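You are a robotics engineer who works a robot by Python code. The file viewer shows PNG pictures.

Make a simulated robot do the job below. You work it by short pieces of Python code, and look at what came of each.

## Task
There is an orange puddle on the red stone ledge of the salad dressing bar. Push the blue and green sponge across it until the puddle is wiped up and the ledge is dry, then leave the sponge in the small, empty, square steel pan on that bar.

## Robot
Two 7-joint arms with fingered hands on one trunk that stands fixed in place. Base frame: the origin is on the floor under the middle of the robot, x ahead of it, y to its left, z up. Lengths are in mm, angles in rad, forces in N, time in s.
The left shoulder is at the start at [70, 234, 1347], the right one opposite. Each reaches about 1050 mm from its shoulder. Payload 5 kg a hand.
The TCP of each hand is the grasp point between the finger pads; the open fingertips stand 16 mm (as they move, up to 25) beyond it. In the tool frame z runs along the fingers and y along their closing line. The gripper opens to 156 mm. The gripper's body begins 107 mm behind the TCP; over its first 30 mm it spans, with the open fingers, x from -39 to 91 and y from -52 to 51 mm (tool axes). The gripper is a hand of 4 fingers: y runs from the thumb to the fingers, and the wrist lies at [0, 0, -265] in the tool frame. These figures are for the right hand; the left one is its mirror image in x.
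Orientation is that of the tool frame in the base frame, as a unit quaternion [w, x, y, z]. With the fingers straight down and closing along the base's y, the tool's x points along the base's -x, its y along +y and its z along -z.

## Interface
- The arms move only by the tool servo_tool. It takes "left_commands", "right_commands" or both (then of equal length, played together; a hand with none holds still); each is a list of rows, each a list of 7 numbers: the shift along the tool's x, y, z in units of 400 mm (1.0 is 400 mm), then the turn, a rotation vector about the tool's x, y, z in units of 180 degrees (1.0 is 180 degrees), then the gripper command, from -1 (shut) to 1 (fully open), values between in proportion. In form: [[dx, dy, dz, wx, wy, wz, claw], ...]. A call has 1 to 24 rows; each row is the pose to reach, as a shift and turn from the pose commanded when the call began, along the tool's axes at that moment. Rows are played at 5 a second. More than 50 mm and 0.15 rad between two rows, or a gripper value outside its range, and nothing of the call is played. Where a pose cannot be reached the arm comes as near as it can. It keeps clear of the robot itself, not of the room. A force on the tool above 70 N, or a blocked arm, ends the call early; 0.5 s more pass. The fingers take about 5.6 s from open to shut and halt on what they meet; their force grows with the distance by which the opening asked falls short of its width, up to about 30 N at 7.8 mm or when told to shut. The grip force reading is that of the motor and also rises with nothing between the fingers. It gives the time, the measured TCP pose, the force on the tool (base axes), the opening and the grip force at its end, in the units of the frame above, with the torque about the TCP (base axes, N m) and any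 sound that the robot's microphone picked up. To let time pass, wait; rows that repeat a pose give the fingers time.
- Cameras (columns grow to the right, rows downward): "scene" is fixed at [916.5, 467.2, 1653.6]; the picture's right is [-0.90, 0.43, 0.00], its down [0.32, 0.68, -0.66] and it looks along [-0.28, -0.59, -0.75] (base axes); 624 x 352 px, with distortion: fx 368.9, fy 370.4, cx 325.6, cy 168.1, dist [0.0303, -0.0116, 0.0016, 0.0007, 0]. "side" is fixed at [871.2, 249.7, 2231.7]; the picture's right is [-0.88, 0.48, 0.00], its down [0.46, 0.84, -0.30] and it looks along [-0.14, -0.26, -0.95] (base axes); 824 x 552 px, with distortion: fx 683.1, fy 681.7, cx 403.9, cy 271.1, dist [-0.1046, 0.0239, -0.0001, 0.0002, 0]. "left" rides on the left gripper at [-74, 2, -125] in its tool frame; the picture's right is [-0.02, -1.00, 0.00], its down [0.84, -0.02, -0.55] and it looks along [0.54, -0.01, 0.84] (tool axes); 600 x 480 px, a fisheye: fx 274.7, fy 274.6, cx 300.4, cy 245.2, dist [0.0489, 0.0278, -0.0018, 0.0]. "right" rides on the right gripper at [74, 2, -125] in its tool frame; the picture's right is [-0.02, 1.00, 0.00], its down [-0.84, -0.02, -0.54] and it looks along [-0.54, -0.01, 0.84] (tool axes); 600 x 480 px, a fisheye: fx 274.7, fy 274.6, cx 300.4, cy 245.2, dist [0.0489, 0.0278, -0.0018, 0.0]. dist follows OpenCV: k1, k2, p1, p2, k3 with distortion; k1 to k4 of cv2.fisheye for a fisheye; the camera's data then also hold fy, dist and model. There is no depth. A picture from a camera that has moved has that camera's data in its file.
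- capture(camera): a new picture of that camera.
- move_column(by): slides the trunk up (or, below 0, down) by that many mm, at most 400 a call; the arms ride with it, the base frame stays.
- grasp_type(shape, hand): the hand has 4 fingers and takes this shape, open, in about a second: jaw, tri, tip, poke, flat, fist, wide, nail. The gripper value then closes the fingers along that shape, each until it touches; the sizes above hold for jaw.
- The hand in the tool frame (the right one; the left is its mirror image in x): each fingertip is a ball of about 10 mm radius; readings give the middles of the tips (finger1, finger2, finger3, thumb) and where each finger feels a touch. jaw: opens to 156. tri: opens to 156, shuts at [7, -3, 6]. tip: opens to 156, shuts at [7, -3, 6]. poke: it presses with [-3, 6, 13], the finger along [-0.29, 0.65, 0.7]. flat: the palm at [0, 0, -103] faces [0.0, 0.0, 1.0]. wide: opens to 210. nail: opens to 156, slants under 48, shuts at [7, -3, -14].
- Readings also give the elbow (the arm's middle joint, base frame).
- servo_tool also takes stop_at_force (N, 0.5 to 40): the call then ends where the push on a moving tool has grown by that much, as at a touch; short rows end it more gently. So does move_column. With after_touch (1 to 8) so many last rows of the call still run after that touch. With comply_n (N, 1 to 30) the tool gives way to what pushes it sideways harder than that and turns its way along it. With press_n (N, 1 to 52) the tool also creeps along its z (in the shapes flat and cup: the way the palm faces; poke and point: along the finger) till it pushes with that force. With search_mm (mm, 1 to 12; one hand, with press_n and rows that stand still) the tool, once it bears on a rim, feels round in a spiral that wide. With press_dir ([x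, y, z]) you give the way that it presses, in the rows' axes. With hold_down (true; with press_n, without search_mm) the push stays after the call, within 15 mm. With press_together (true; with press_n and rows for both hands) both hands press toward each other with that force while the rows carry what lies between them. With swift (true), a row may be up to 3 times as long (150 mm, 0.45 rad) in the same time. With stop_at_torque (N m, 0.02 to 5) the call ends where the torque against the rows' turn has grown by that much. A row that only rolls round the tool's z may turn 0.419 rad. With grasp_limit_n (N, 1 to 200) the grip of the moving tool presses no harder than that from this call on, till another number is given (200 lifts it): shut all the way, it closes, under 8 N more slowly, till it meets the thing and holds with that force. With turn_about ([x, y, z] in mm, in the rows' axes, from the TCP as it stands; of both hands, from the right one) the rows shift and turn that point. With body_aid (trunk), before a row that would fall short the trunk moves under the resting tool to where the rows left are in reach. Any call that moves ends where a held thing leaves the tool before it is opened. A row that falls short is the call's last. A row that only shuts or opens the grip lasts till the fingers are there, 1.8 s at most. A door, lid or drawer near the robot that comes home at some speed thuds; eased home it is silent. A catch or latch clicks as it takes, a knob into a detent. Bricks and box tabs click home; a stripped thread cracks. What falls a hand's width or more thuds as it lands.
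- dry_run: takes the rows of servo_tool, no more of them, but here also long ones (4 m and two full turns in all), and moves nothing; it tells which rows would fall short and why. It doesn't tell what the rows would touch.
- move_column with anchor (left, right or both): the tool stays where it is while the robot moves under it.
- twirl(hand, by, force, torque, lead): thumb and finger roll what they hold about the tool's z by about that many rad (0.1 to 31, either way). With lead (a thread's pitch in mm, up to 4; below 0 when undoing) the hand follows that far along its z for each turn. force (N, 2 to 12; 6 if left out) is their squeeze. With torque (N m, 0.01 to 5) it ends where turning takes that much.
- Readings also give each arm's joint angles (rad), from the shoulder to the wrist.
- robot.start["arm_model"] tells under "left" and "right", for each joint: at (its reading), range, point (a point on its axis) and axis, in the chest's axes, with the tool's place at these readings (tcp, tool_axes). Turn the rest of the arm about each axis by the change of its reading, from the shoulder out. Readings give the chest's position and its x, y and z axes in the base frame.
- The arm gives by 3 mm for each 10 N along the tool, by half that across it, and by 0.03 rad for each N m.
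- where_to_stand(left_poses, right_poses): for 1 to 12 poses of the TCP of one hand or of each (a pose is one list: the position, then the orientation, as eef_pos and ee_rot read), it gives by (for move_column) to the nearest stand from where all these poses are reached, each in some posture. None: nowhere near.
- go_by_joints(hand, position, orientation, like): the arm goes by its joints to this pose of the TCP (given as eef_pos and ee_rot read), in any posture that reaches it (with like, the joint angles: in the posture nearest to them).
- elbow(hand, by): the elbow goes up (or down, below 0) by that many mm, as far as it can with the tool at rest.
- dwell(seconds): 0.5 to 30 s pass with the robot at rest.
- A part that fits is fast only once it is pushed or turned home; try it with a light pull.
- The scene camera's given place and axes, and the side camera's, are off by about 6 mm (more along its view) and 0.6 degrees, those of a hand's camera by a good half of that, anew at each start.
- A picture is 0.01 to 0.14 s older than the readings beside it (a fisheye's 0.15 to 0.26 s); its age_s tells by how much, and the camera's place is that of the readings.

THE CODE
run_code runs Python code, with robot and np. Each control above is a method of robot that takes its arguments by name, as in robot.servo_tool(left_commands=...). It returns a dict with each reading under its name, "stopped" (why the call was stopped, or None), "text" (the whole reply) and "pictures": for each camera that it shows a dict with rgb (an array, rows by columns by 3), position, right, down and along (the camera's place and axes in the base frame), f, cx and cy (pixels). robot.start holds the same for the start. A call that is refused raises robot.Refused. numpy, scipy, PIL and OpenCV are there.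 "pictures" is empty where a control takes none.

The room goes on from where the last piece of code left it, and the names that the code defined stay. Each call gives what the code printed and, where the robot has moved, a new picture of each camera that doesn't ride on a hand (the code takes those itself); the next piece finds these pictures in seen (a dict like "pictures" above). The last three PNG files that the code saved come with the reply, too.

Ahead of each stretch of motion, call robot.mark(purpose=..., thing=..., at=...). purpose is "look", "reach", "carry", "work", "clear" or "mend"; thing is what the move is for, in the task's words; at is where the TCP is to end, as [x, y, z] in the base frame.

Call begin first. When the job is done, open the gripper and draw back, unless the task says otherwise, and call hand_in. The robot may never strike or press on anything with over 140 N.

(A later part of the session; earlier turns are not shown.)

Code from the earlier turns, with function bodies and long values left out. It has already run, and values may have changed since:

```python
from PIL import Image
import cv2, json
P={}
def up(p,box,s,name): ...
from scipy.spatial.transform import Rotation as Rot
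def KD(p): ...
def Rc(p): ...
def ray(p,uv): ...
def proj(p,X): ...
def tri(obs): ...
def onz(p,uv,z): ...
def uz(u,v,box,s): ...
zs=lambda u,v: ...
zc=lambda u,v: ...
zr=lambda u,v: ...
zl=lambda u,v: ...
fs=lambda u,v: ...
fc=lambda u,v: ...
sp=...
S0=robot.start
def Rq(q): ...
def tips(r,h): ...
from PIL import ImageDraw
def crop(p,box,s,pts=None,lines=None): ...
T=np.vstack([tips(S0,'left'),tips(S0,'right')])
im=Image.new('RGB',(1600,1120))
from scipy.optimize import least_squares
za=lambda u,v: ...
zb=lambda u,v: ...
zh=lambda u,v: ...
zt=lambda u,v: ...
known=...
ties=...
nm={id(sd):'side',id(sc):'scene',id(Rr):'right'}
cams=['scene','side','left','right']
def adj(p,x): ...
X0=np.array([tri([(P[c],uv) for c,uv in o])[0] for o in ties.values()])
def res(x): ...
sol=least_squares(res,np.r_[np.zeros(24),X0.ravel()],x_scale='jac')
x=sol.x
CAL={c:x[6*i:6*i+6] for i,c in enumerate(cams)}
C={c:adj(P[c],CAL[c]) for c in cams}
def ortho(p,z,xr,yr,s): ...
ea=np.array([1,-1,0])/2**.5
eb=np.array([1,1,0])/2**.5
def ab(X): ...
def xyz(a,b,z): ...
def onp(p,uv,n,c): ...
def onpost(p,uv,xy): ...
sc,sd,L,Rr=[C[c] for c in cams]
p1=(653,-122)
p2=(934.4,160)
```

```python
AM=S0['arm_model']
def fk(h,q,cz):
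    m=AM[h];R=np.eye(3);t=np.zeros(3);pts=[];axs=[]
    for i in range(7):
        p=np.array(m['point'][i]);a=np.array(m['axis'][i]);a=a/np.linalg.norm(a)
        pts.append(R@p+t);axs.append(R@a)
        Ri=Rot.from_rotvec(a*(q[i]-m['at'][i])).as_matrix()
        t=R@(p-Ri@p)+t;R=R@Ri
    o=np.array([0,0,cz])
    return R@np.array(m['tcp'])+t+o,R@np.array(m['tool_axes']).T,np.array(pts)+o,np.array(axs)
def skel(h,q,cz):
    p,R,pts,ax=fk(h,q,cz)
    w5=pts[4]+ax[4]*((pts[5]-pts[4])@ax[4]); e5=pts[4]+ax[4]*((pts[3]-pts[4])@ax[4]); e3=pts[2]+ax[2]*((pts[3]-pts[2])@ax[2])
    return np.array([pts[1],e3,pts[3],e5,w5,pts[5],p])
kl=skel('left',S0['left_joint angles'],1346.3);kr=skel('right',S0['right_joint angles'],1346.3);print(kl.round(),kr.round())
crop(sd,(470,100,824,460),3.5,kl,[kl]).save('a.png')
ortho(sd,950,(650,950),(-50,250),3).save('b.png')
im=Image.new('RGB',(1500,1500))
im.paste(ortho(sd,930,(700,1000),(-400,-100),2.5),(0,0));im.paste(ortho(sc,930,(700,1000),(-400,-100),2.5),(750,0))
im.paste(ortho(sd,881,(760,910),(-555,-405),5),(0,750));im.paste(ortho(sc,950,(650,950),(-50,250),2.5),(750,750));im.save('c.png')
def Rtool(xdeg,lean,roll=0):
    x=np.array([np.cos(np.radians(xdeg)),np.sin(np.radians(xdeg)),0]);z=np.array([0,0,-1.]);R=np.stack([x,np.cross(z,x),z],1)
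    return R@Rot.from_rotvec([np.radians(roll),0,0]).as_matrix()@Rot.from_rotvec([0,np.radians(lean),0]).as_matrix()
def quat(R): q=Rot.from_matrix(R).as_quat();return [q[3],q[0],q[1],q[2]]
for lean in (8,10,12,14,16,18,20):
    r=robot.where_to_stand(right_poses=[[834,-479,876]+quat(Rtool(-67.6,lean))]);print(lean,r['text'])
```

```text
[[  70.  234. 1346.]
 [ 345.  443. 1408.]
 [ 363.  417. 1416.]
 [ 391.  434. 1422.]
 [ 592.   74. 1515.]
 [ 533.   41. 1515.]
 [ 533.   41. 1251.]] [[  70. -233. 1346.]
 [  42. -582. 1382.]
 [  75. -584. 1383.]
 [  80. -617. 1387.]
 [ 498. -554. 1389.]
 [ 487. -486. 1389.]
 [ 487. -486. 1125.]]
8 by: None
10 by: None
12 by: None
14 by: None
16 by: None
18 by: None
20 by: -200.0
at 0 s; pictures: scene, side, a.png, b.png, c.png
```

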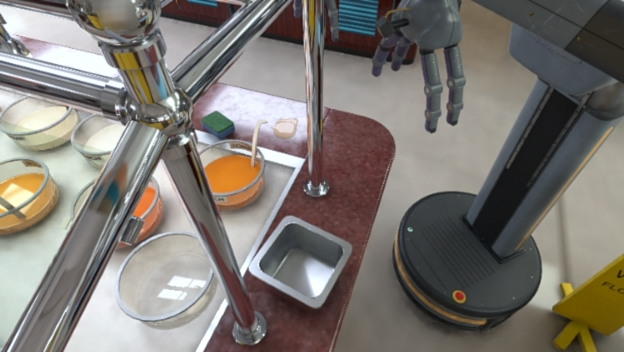

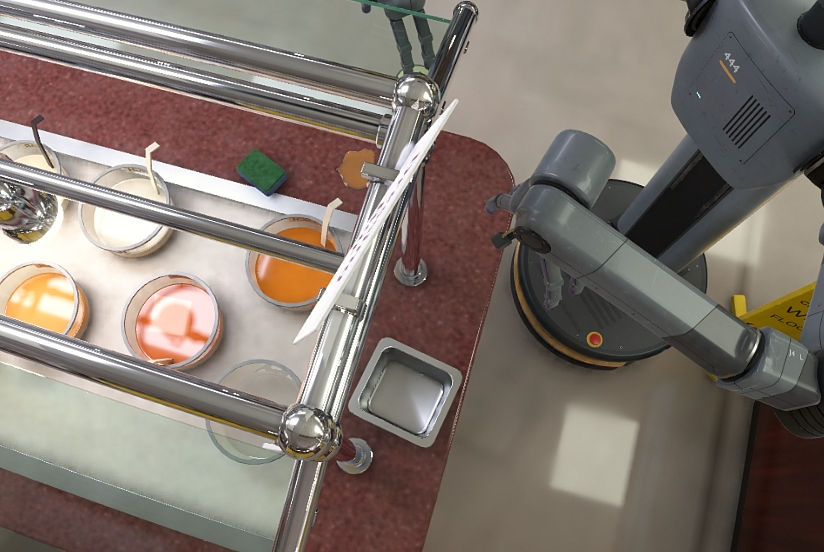

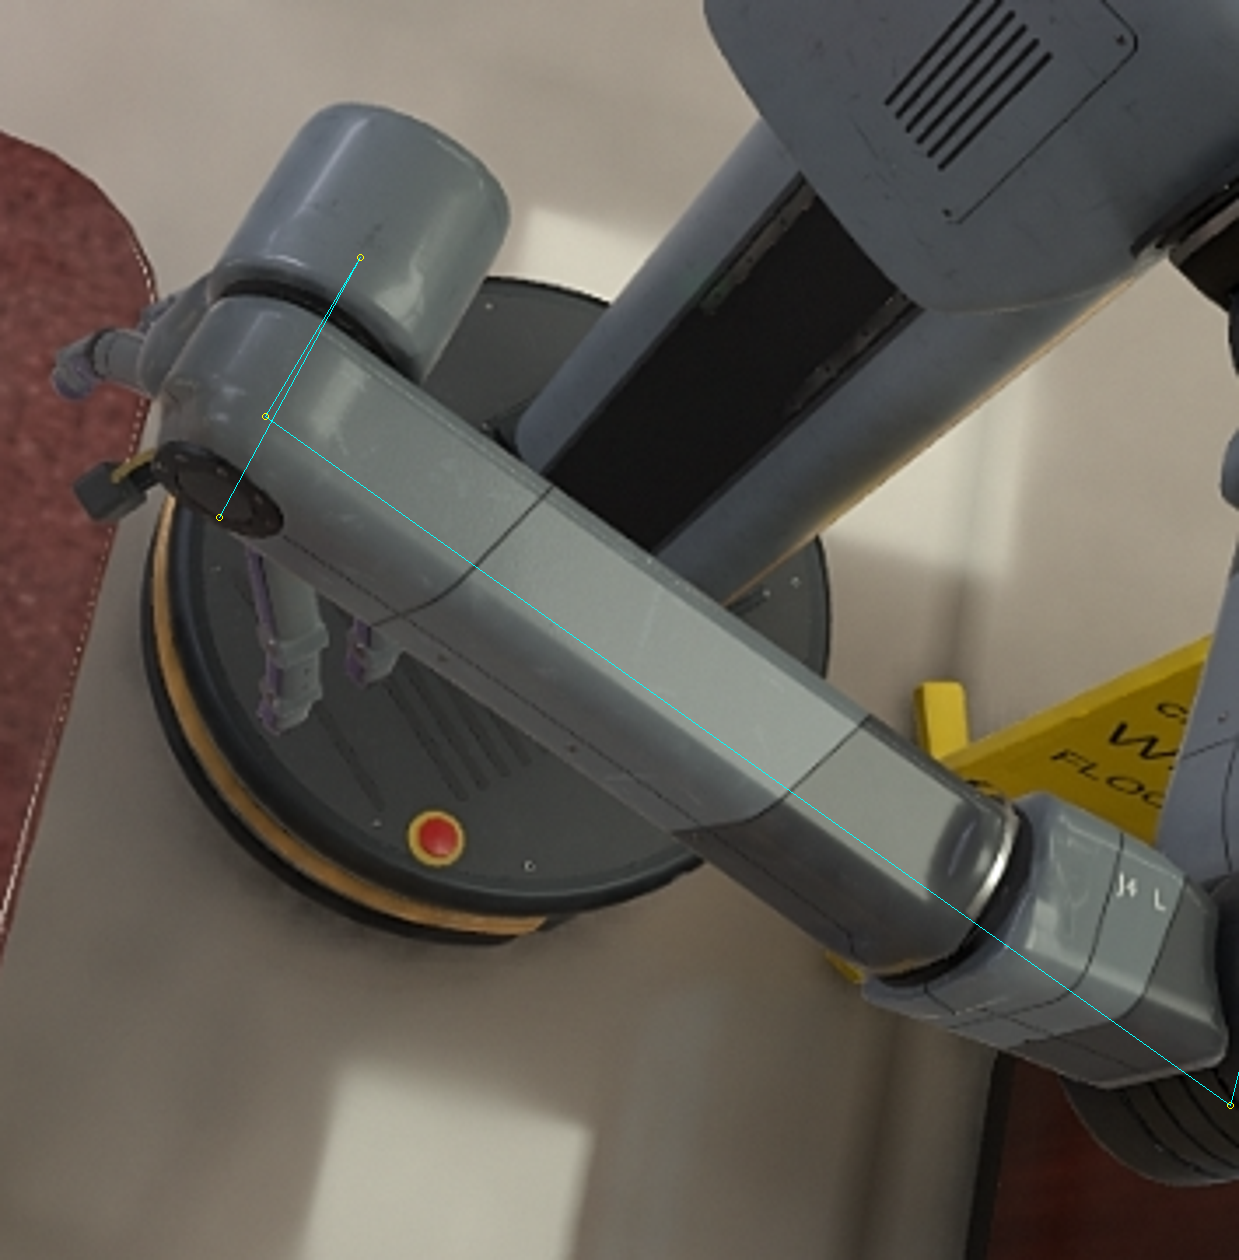

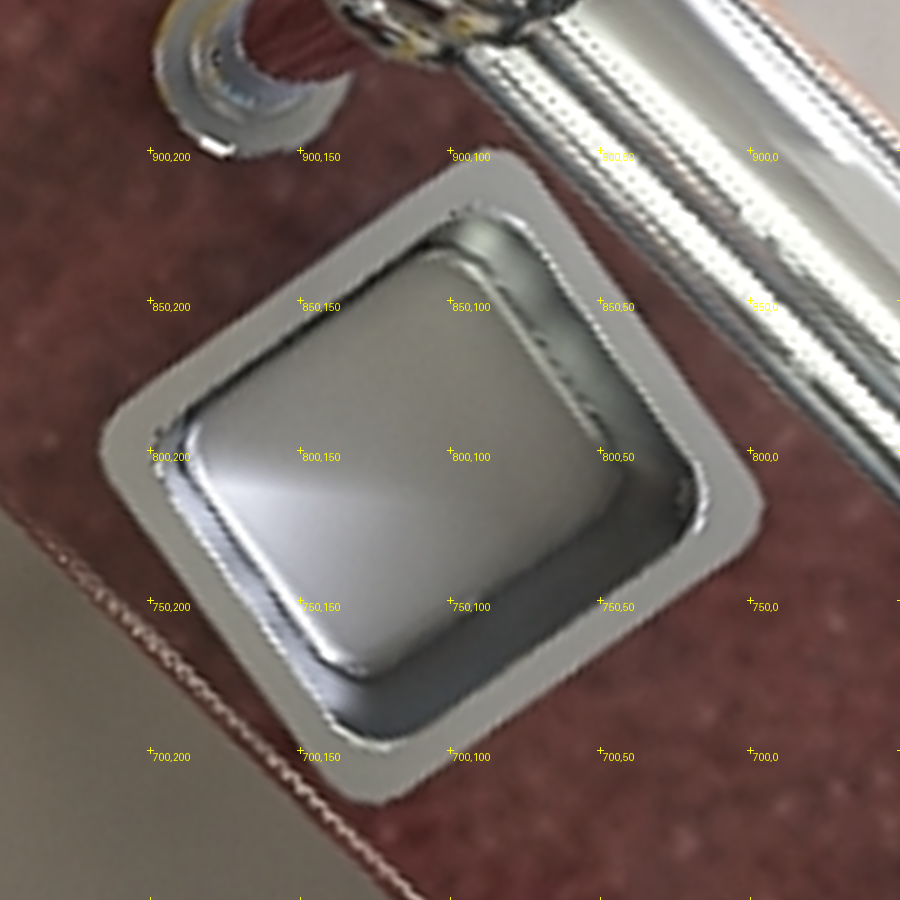

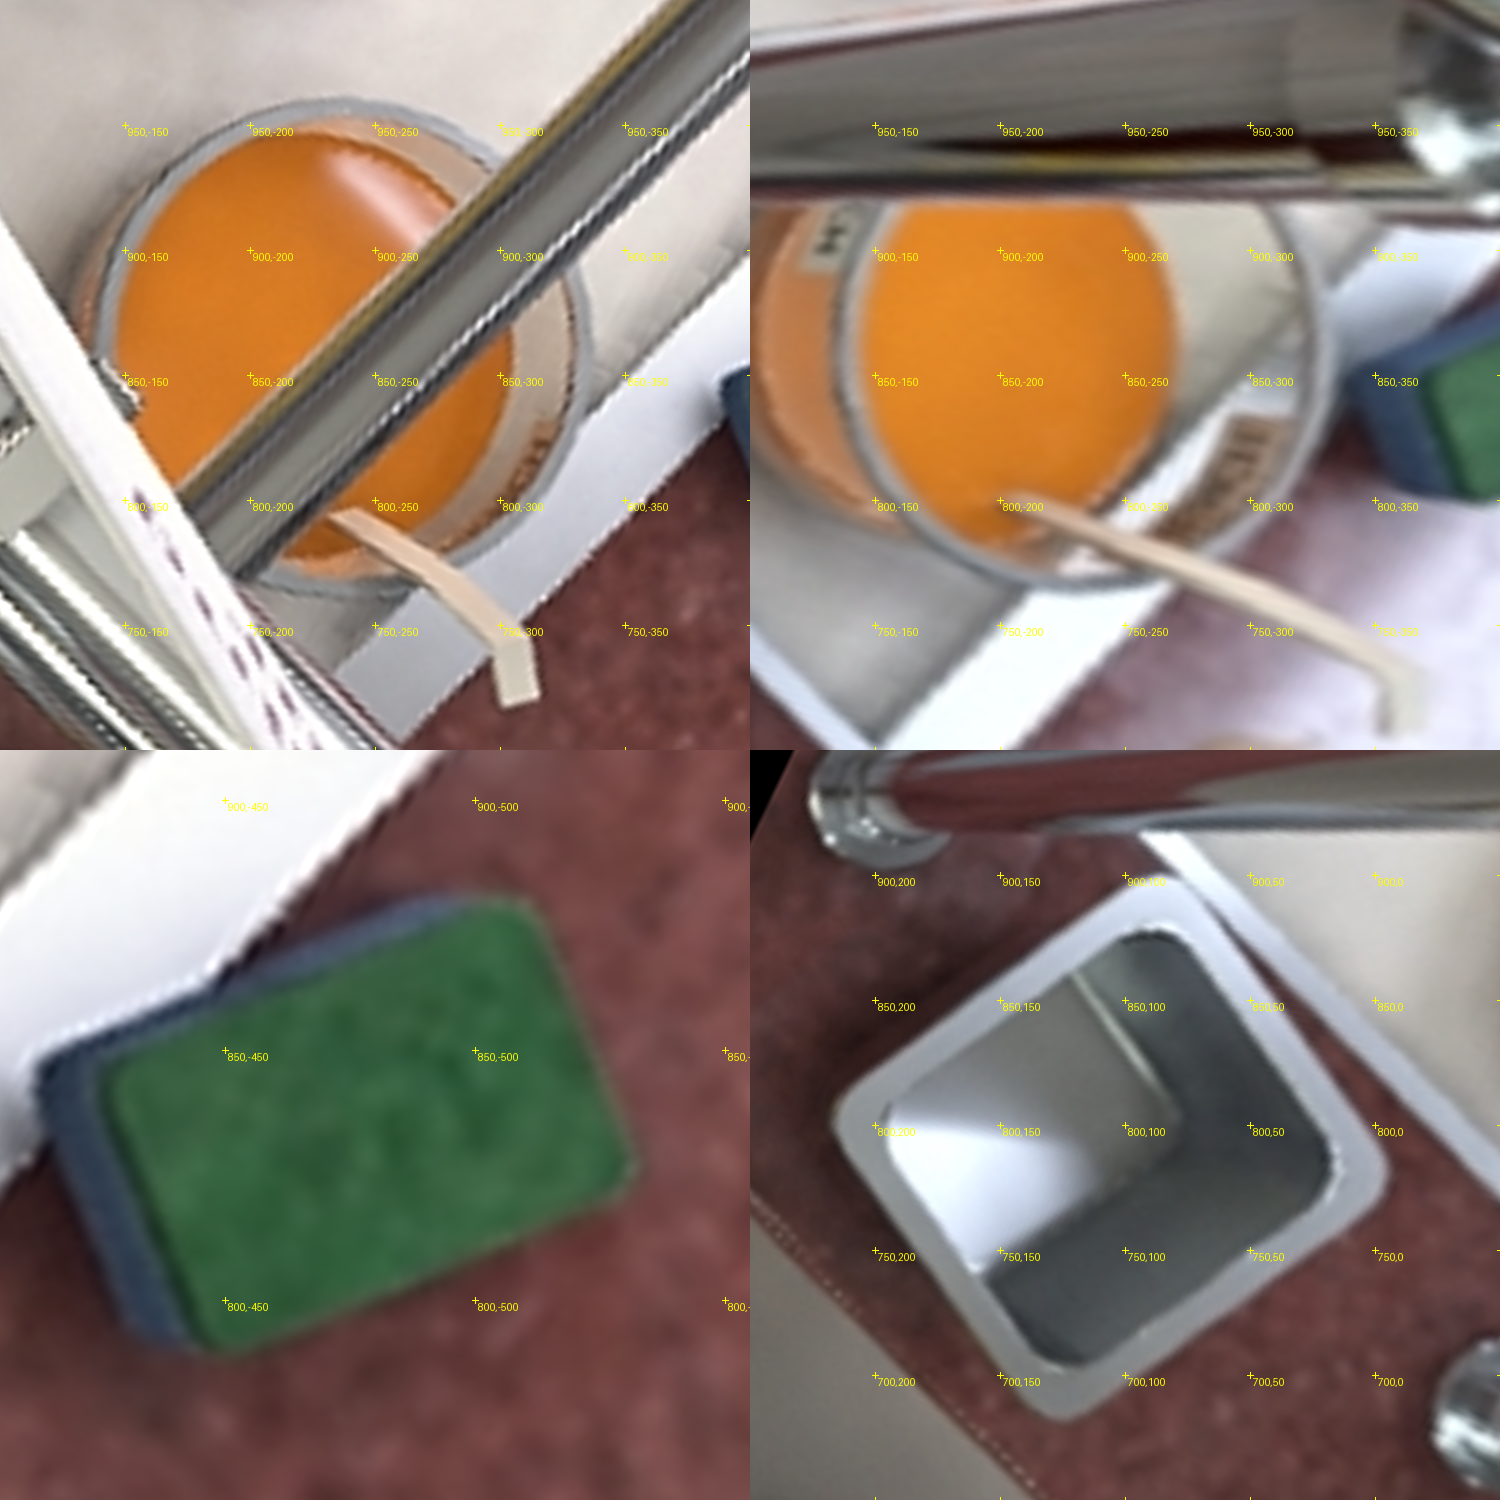

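```python
for n,uv in [('base',(1000,365)),('k1',(1033,632)),('k2',(1035,797))]:
    print(n,(onp(sc,za(*uv),np.array([1.,0,0]),567)-np.array(S0['left_eef_pos'])).round(1))
def swiv(h,q,cz):
    k=skel(h,q,cz);u=k[5]-k[0];u/=np.linalg.norm(u);e=k[2]-k[0];up_=np.array([0,0,1.])-u*u[2];up_/=np.linalg.norm(up_);o=np.cross(u,up_)*(1 if h=='right' else -1)
    return np.arctan2(e@up_,e@o)
def ik(h,p,R,cz,q0,sw=None):
    lo,hi=np.array(AM[h]['range']).T
    def f(q):
        pp,RR,_,_=fk(h,q,cz);r=list(pp-p)+list(300*Rot.from_matrix(R.T@RR).as_rotvec())
        return np.r_[r,(q-q0)*.5] if sw is None else np.r_[r,50*(swiv(h,q,cz)-sw)]
    s=least_squares(f,np.clip(q0,lo+1e-3,hi-1e-3),bounds=(lo,hi));return s.x,np.linalg.norm(s.fun[:6])
def segd(P_,a,b):
    a=np.array(a,float);b=np.array(b,float);t=np.clip((P_-a)@(b-a)/((b-a)@(b-a)),0,1);return np.linalg.norm(P_-a-np.outer(t,b-a),axis=1)
OB={'post1':([653,-122,850],[653,-122,1550],19),'post2':([934,160,850],[934,160,1550],19),'garm':(xyz(548,375,1437),xyz(548,65,1325),21),'cross':(xyz(548,375,1437),xyz(548,774,1437),19),'glass':(xyz(548,103,1335),xyz(1500,103,1335),5),'ladle':([727,-278,1002],[751,-269,1011],8),'ladle2':([795,-245,900],[751,-269,1011],8)}
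def clear(h,q,cz):
    k=skel(h,q,cz);p,R,_,_=fk(h,q,cz);pts=[];rs=[]
    for a,b,r in [(k[0],k[1],55),(k[3],k[4],45),(k[4],k[5],52),(k[5],p-R[:,2]*125,55),(p+R@[74*(1 if h=='right' else -1),0,-125],p+R@[0,0,-135],22)]:
        for t in np.linspace(0,1,15): pts.append(a+(b-a)*t);rs.append(r)
    pts=np.array(pts);rs=np.array(rs)
    return {n:int((segd(pts,a,b)-rs-r).min()) for n,(a,b,r) in OB.items()}
q0=np.array([1.2,.5,-1.2,.7,-1.5,1.3,0.])
for xd,le in [(35,16),(35,25),(20,16),(0,16),(-10,20),(-25,20),(-40,25),(-55,25)]:
    for sw in (-60,-30,0,30,60):
        q,e=ik('right',np.array([788,108,900.]),Rtool(xd,le),1135,q0,np.radians(sw));c=clear('right',q,1135);k=skel('right',q,1135)
        print(xd,le,sw,round(e,1),q.round(2),int(np.linalg.norm(k[5]-k[0])),c['post1'],c['post2'],k[2].round())
```

```text
base [ 34.3  42.1 110.1]
k1 [34.3 71.9 61.1]
k2 [34.3 85.8 24.9]
35 16 -60 0.0 [ 1.14 -0.16 -0.43  0.87 -2.75  1.69 -1.7 ] 723 3 79 [ 396. -165. 1018.]
35 16 -30 0.0 [ 1.34  0.01 -0.95  0.79 -2.19  1.53 -1.55] 723 -23 79 [ 416. -211. 1073.]
35 16 0 0.0 [ 1.59  0.08 -1.56  0.76 -1.59  1.32 -1.5 ] 723 -33 79 [ 423. -228. 1144.]
35 16 30 0.0 [ 1.85  0.02 -2.17  0.79 -0.95  1.1  -1.55] 723 -22 79 [ 413. -212. 1215.]
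35 16 60 1.0 [ 2.01 -0.09 -2.57  0.86 -0.48  0.97 -1.67] 722 -3 80 [ 396. -183. 1259.]
35 25 -60 0.0 [ 1.02 -0.06 -0.48  1.09 -2.68  1.6  -1.66] 685 -7 100 [ 383. -196.  977.]
35 25 -30 0.0 [ 1.26  0.14 -0.98  1.03 -2.18  1.41 -1.47] 685 -34 100 [ 410. -256. 1046.]
35 25 0 0.0 [ 1.57  0.22 -1.55  1.   -1.66  1.16 -1.39] 685 -43 100 [ 420. -278. 1137.]
35 25 30 0.0 [ 1.89  0.14 -2.14  1.02 -1.07  0.89 -1.45] 685 -34 100 [ 409. -256. 1229.]
35 25 60 0.5 [ 2.09 -0.01 -2.57  1.09 -0.51  0.71 -1.63] 684 -12 100 [ 388. -212. 1287.]
20 16 -60 0.0 [ 1.13 -0.18 -0.44  0.89 -2.83  1.7  -1.44] 722 17 77 [ 393. -157. 1017.]
20 16 -30 0.0 [ 1.34 -0.01 -0.94  0.81 -2.28  1.56 -1.27] 722 -9 77 [ 416. -203. 1072.]
20 16 0 0.0 [ 1.59  0.05 -1.53  0.77 -1.69  1.35 -1.2 ] 722 -19 77 [ 422. -219. 1144.]
20 16 30 0.0 [ 1.85 -0.01 -2.14  0.79 -1.06  1.13 -1.24] 722 -9 77 [ 412. -204. 1215.]
20 16 60 0.9 [ 2.02 -0.12 -2.57  0.85 -0.55  0.98 -1.35] 721 11 78 [ 394. -172. 1261.]
0 16 -60 1.0 [ 1.17 -0.19 -0.5   0.85 -2.86  1.72 -1.06] 729 32 80 [ 396. -150. 1030.]
0 16 -30 0.0 [ 1.35 -0.07 -0.92  0.77 -2.4   1.61 -0.93] 730 11 80 [ 414. -183. 1076.]
0 16 0 0.0 [ 1.59 -0.01 -1.5   0.71 -1.8   1.42 -0.84] 730 1 80 [ 421. -197. 1144.]
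0 16 30 0.0 [ 1.84 -0.06 -2.12  0.73 -1.15  1.21 -0.86] 730 12 80 [ 411. -183. 1210.]
0 16 60 0.9 [ 2.01 -0.18 -2.57  0.79 -0.63  1.05 -0.95] 729 32 80 [ 392. -153. 1254.]
-10 20 -60 1.8 [ 1.17 -0.17 -0.59  0.9  -2.86  1.71 -0.84] 722 41 92 [ 396. -156. 1027.]
-10 20 -30 0.0 [ 1.32 -0.07 -0.93  0.83 -2.49  1.62 -0.72] 723 24 91 [ 413. -182. 1069.]
-10 20 0 0.0 [ 1.58 -0.01 -1.48  0.77 -1.91  1.44 -0.61] 723 13 91 [ 421. -197. 1141.]
-10 20 30 0.0 [ 1.84 -0.07 -2.08  0.77 -1.29  1.22 -0.6 ] 723 25 91 [ 410. -181. 1212.]
-10 20 60 0.5 [ 2.03 -0.21 -2.57  0.82 -0.72  1.03 -0.7 ] 722 50 91 [ 387. -144. 1261.]
-25 20 -60 3.4 [ 1.24 -0.21 -0.65  0.78 -2.86  1.73 -0.57] 737 53 98 [ 400. -142. 1051.]
-25 20 -30 0.0 [ 1.35 -0.16 -0.88  0.71 -2.6   1.67 -0.5 ] 740 43 96 [ 409. -152. 1081.]
-25 20 0 0.0 [ 1.58 -0.11 -1.45  0.64 -1.98  1.51 -0.39] 740 33 96 [ 416. -163. 1141.]
-25 20 30 0.0 [ 1.81 -0.16 -2.08  0.63 -1.32  1.32 -0.38] 740 44 96 [ 407. -150. 1199.]
-25 20 60 1.1 [ 1.97 -0.27 -2.57  0.69 -0.77  1.16 -0.45] 739 66 97 [ 388. -124. 1240.]
-40 25 -60 7.0 [ 1.31 -0.24 -0.76  0.7  -2.86  1.74 -0.28] 747 72 112 [ 400. -127. 1071.]
-40 25 -30 0.0 [ 1.36 -0.27 -0.82  0.61 -2.8   1.71 -0.27] 755 76 107 [ 400. -118. 1089.]
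-40 25 0 0.0 [ 1.56 -0.22 -1.37  0.51 -2.18  1.59 -0.17] 755 66 107 [ 405. -124. 1137.]
-40 25 30 0.0 [ 1.76 -0.27 -2.06  0.48 -1.44  1.42 -0.14] 755 77 107 [ 398. -112. 1182.]
-40 25 60 2.1 [ 1.91 -0.35 -2.57  0.55 -0.88  1.29 -0.17] 752 95 109 [ 385.  -97. 1216.]
-55 25 -60 17.7 [ 1.38 -0.3  -0.76  0.55 -2.86  1.77 -0.05] 761 83 117 [ 397. -107. 1095.]
-55 25 -30 10.9 [ 1.43 -0.35 -0.76  0.43 -2.86  1.73 -0.06] 769 92 111 [ 392.  -92. 1113.]
-55 25 0 6.3 [ 1.51 -0.4  -0.81  0.27 -2.79  1.66 -0.07] 776 102 107 [ 385.  -74. 1137.]
-55 25 30 8.9 [ 1.7  -0.4  -2.16  0.23 -1.36  1.52 -0.01] 772 102 110 [ 382.  -71. 1157.]
-55 25 60 13.2 [ 1.81 -0.4  -2.57  0.37 -0.91  1.43  0.02] 766 104 114 [ 384.  -80. 1185.]
at 0 s; pictures: none, as the robot has not moved
```

```python
for n,uv in [('plates',(20,590)),('plates2',(110,680)),('blue edge',(40,418)),('blue edge2',(135,500)),('blue3',(400,685))]:
    print(n,[onz(L,fs(*uv),z).round() for z in (850,1000,1150)])
print('counter floor',onz(L,fs(248,355),0).round(),onz(L,fs(418,492),0).round(),onz(sd,fs(1510,810),0).round(),onz(sd,fs(1465,1100),0).round())
ortho(L,850,(-700,900),(-600,1300),.7).save('a.png')
ql=np.array(S0['left_joint angles'])
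for p in ([520,300,1037],[500,380,1037],[480,430,1037]):
    q,e=ik('left',np.array(p,float),Rq(S0['left_ee_rot']),1131,ql);print(q.round(2),skel('left',q,1131)[[2,4,5]].round().tolist(),clear('left',q,1131))
for cz in range(1346,1120,-30): print(cz,clear('right',S0['right_joint angles'],cz),min(clear('left',ql,cz).values()))
```

```text
plates [array([   6., 1181.,  850.]), array([ 177.,  858., 1000.]), array([ 347.,  536., 1150.])]
plates2 [array([-245., 1084.,  850.]), array([  -3.,  789., 1000.]), array([ 239.,  494., 1150.])]
blue edge [array([371., 836., 850.]), array([ 438.,  611., 1000.]), array([ 505.,  386., 1150.])]
blue edge2 [array([234., 705., 850.]), array([ 340.,  518., 1000.]), array([ 446.,  330., 1150.])]
blue3 [array([-124.,  356.,  850.]), array([  83.,  267., 1000.]), array([ 291.,  179., 1150.])]
counter floor [ 160. 1052.    0.] [-306.  584.    0.] [-263.  609.    0.] [ 71. 947.   0.]
[ 1.79  1.24 -1.44  1.82 -1.42  1.88 -0.97] [[210.0, 556.0, 1167.0], [558.0, 355.0, 1302.0], [519.0, 299.0, 1302.0]] {'post1': 368, 'post2': 326, 'garm': 386, 'cross': 341, 'glass': 557, 'ladle': 569, 'ladle2': 569}
[ 1.81  1.41 -1.44  1.82 -1.44  1.91 -1.14] [[153.0, 576.0, 1155.0], [528.0, 441.0, 1302.0], [499.0, 379.0, 1302.0]] {'post1': 450, 'post2': 380, 'garm': 465, 'cross': 408, 'glass': 636, 'ladle': 648, 'ladle2': 648}
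[ 1.82  1.53 -1.43  1.82 -1.47  1.94 -1.26] [[116.0, 583.0, 1147.0], [500.0, 494.0, 1302.0], [479.0, 429.0, 1302.0]] {'post1': 504, 'post2': 425, 'garm': 517, 'cross': 456, 'glass': 643, 'ladle': 701, 'ladle2': 701}
1346 {'post1': 326, 'post2': 711, 'garm': 78, 'cross': 328, 'glass': 42, 'ladle': 339, 'ladle2': 353} 119
1316 {'post1': 326, 'post2': 711, 'garm': 78, 'cross': 333, 'glass': 42, 'ladle': 322, 'ladle2': 337} 117
1286 {'post1': 326, 'post2': 711, 'garm': 78, 'cross': 340, 'glass': 42, 'ladle': 305, 'ladle2': 322} 112
1256 {'post1': 326, 'post2': 711, 'garm': 80, 'cross': 348, 'glass': 48, 'ladle': 291, 'ladle2': 309} 111
1226 {'post1': 326, 'post2': 711, 'garm': 88, 'cross': 359, 'glass': 61, 'ladle': 279, 'ladle2': 298} 115
1196 {'post1': 326, 'post2': 711, 'garm': 100, 'cross': 372, 'glass': 80, 'ladle': 269, 'ladle2': 290} 124
1166 {'post1': 326, 'post2': 711, 'garm': 117, 'cross': 386, 'glass': 102, 'ladle': 261, 'ladle2': 283} 128
1136 {'post1': 326, 'post2': 711, 'garm': 136, 'cross': 401, 'glass': 126, 'ladle': 256, 'ladle2': 279} 128
at 0 s; pictures: a.png
```

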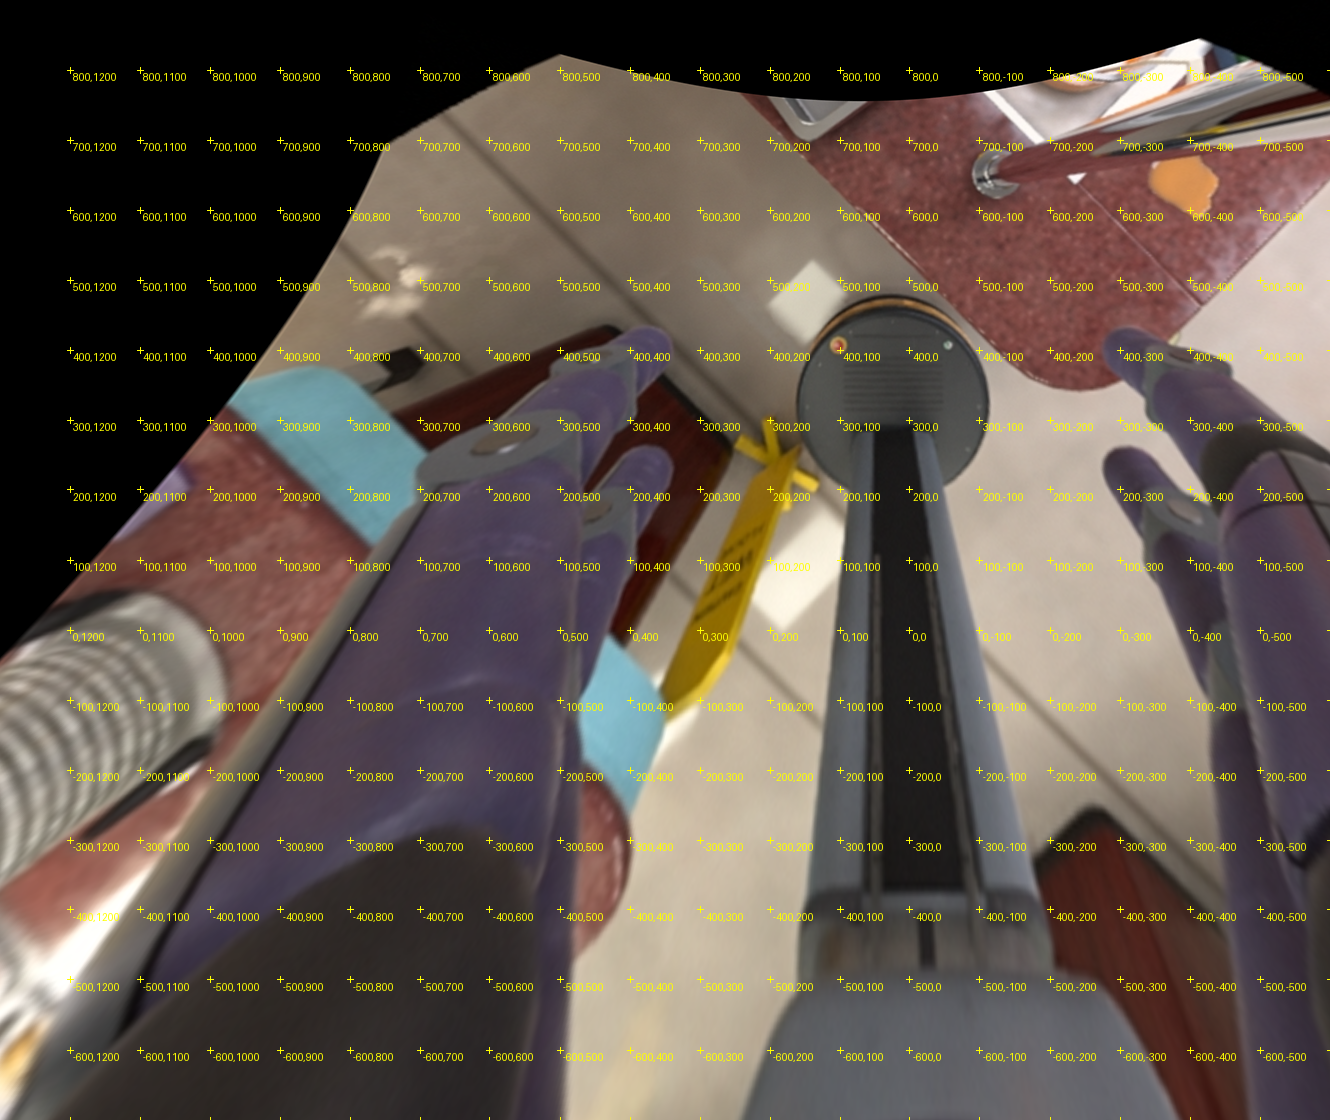

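```python
def show(r,h='right'):
    print('stopped',r['stopped'],'t',r.get('t'))
    for k in r:
        if k.startswith(h) or k in('chest position',) or (not k.startswith(('left','right')) and k not in('text','pictures','stopped','t','chest axes','trunk travel left (down, up)')): print(' ',k,r[k])
robot.mark(purpose='reach',thing='blue and green sponge',at=[487.5,-486.3,915])
st=robot.move_column(by=-210);show(st);print(st['left_eef_pos'],st['left_elbow'])
def pose(r,h='right'): return np.array(r[h+'_eef_pos']),Rq(r[h+'_ee_rot'])
def rows(p0,R0,path):
    return [[*map(float,R0.T@(np.array(p)-p0)/400),*map(float,Rot.from_matrix(R0.T@R).as_rotvec()/np.pi),float(g)] for p,R,g in path]
def slerp(R0,R1,t): return R0@Rot.from_rotvec(Rot.from_matrix(R0.T@R1).as_rotvec()*t).as_matrix()
def gv(w): return w/78-1
p0,R0=pose(st)
for le in (12,14,16,18,20):
    R1=Rtool(-67,le);p1=np.array([825,-470,925.])
    path=[(p0+(p1-p0)*t,slerp(R0,R1,t),gv(100)) for t in np.linspace(0,1,17)[1:]]+[([834,-477,876],R1,gv(100))]
    print(le,robot.dry_run(right_commands=rows(p0,R0,path))['text'])
```

```text
stopped None t 3.1
  right_eef_pos [488.1, -487.4, 916.2]
  right_ee_rot [0.0, 0.0, 1.0, 0.001]
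  right_force [0.1, 0.2, -0.2]
  right_ft_torque [0.02, 0.01, -0.01]
  right_opening 155.9
  right_finger_force 0.0
  right_shape jaw
  right_fingertips [[22.1, 87.0, 6.0], [-22.2, 87.1, 5.8], [-22.3, -87.1, 5.9], [21.4, -86.7, 6.3]]
  right_joint angles [0.663, 1.698, -0.635, 1.796, -1.466, 1.58, 1.721]
  right_elbow [74.3, -586.1, 1173.9]
  chest position [0.6, 0.6, 1138.2]
[532.2, 40.9, 1042.2] [365.7, 417.3, 1206.2]
12 every row is in reach
right fingertips at the last pose, as now bent (base frame): [[762.0, -531.0, 874.0], [746.0, -492.0, 865.0], [906.0, -424.0, 865.0], [923.0, -463.0, 874.0]]
14 every row is in reach
right fingertips at the last pose, as now bent (base frame): [[762.0, -531.0, 875.0], [746.0, -492.0, 864.0], [906.0, -424.0, 864.0], [923.0, -463.0, 875.0]]
16 every row is in reach
right fingertips at the last pose, as now bent (base frame): [[762.0, -531.0, 876.0], [746.0, -492.0, 864.0], [906.0, -424.0, 863.0], [923.0, -463.0, 876.0]]
18 every row is in reach
right fingertips at the last pose, as now bent (base frame): [[762.0, -531.0, 877.0], [746.0, -493.0, 863.0], [906.0, -425.0, 863.0], [923.0, -463.0, 876.0]]
20 every row is in reach
right fingertips at the last pose, as now bent (base frame): [[762.0, -531.0, 877.0], [746.0, -493.0, 862.0], [906.0, -425.0, 862.0], [923.0, -463.0, 877.0]]
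at 3 s; pictures: scene, side
```

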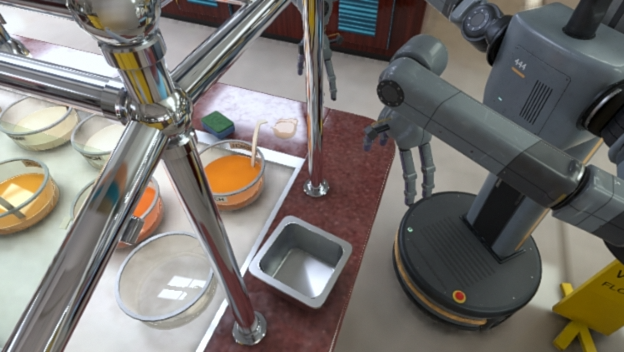

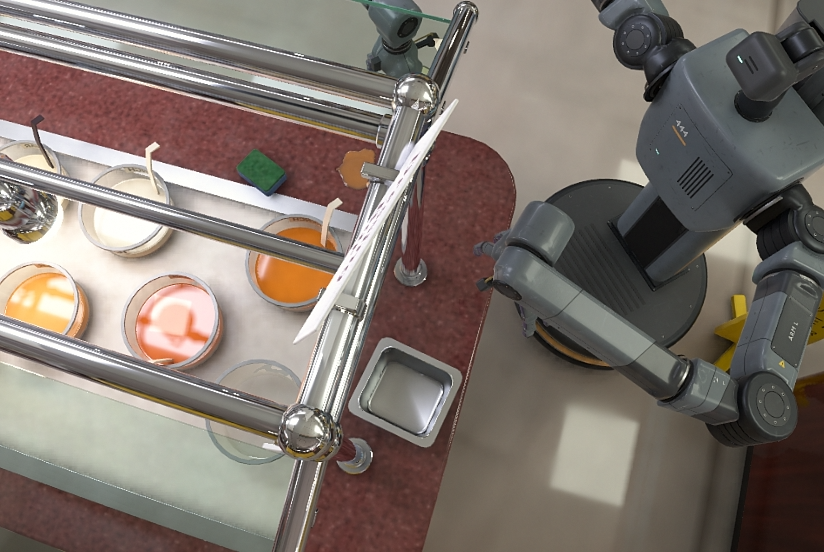

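```python
def cap(c): return adj(robot.capture(camera=c)['pictures'][c],CAL[c])
r1=cap('right')
def sim(st,path,h='right',verbose=False):
    q=np.array(st[h+'_joint angles']);cz=st['chest position'][2];m={}
    for p,R,g in path:
        q,e=ik(h,np.array(p,float),R,cz,q);c=clear(h,q,cz)
        for k in c: m[k]=min(m.get(k,1e9),c[k])
        m['err']=max(m.get('err',0),round(e,1))
        if verbose: print(np.round(p),q.round(2),skel(h,q,cz)[2].round(),c['post1'],c['garm'],c['ladle'])
    return m,q.round(2)
def ease(n,k=.6):
    t=np.linspace(0,1,n+1)[1:];return (1-k)*t+k*(3*t**2-2*t**3)
RG=Rtool(-67,14);p1=np.array([830,-477,925.])
path=[(p0+(p1-p0)*t+np.array([0,-15,10])*np.sin(np.pi*t),slerp(R0,RG,t),gv(156-58*t)) for t in ease(18)]
m,q=sim(st,path);print(m,q)
assert min(m['garm'],m['glass'],m['ladle'])>40
robot.mark(purpose='reach',thing='blue and green sponge',at=[834,-477,876])
st=robot.servo_tool(right_commands=rows(p0,R0,path));show(st)
cmd=(p1,RG)
r2=cap('right');s2=cap('scene');d2=cap('side')
SP=np.array([[822.7,-533.1,881],[787.9,-448.5,881],[846,-424.8,881],[881.5,-509.1,881]])
crop(r2,(0,0,600,480),2.5,tips(st,'right'),[SP[[0,1,2,3,0]]]).save('a.png')
im=Image.new('RGB',(1600,900));im.paste(crop(s2,(160,0,320,180),5,tips(st,'right')),(0,0));im.paste(crop(d2,(180,50,340,230),5,tips(st,'right')),(800,0));im.save('b.png')
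crop(r1,(0,0,600,480),2).save('c.png')
```

```text
{'post1': 253, 'post2': 518, 'garm': 138, 'cross': 336, 'glass': 75, 'ladle': 129, 'ladle2': 130, 'err': 0} [ 1.48  0.55 -0.93  0.49 -2.35  1.64 -0.57]
stopped None t 7.2
  right_eef_pos [830.3, -476.0, 923.9]
  right_ee_rot [0.069, 0.828, -0.547, 0.101]
  right_force [0.0, -0.2, -0.2]
  right_ft_torque [-0.01, 0.02, 0.03]
  right_opening 98.4
  right_finger_force 0.0
  right_shape jaw
  right_fingertips [[21.9, 58.5, 6.9], [-22.2, 57.9, 6.0], [-21.6, -58.6, 6.1], [22.7, -58.2, 6.8]]
  right_joint angles [1.477, 0.552, -0.916, 0.497, -2.363, 1.646, -0.572]
  right_elbow [383.0, -397.8, 1126.7]
  right joints allow a turn about the tool's z of [3.665, -2.443]
  chest position [0.8, 0.8, 1138.2]
at 7 s; pictures: scene, side, a.png, b.png, c.png
```

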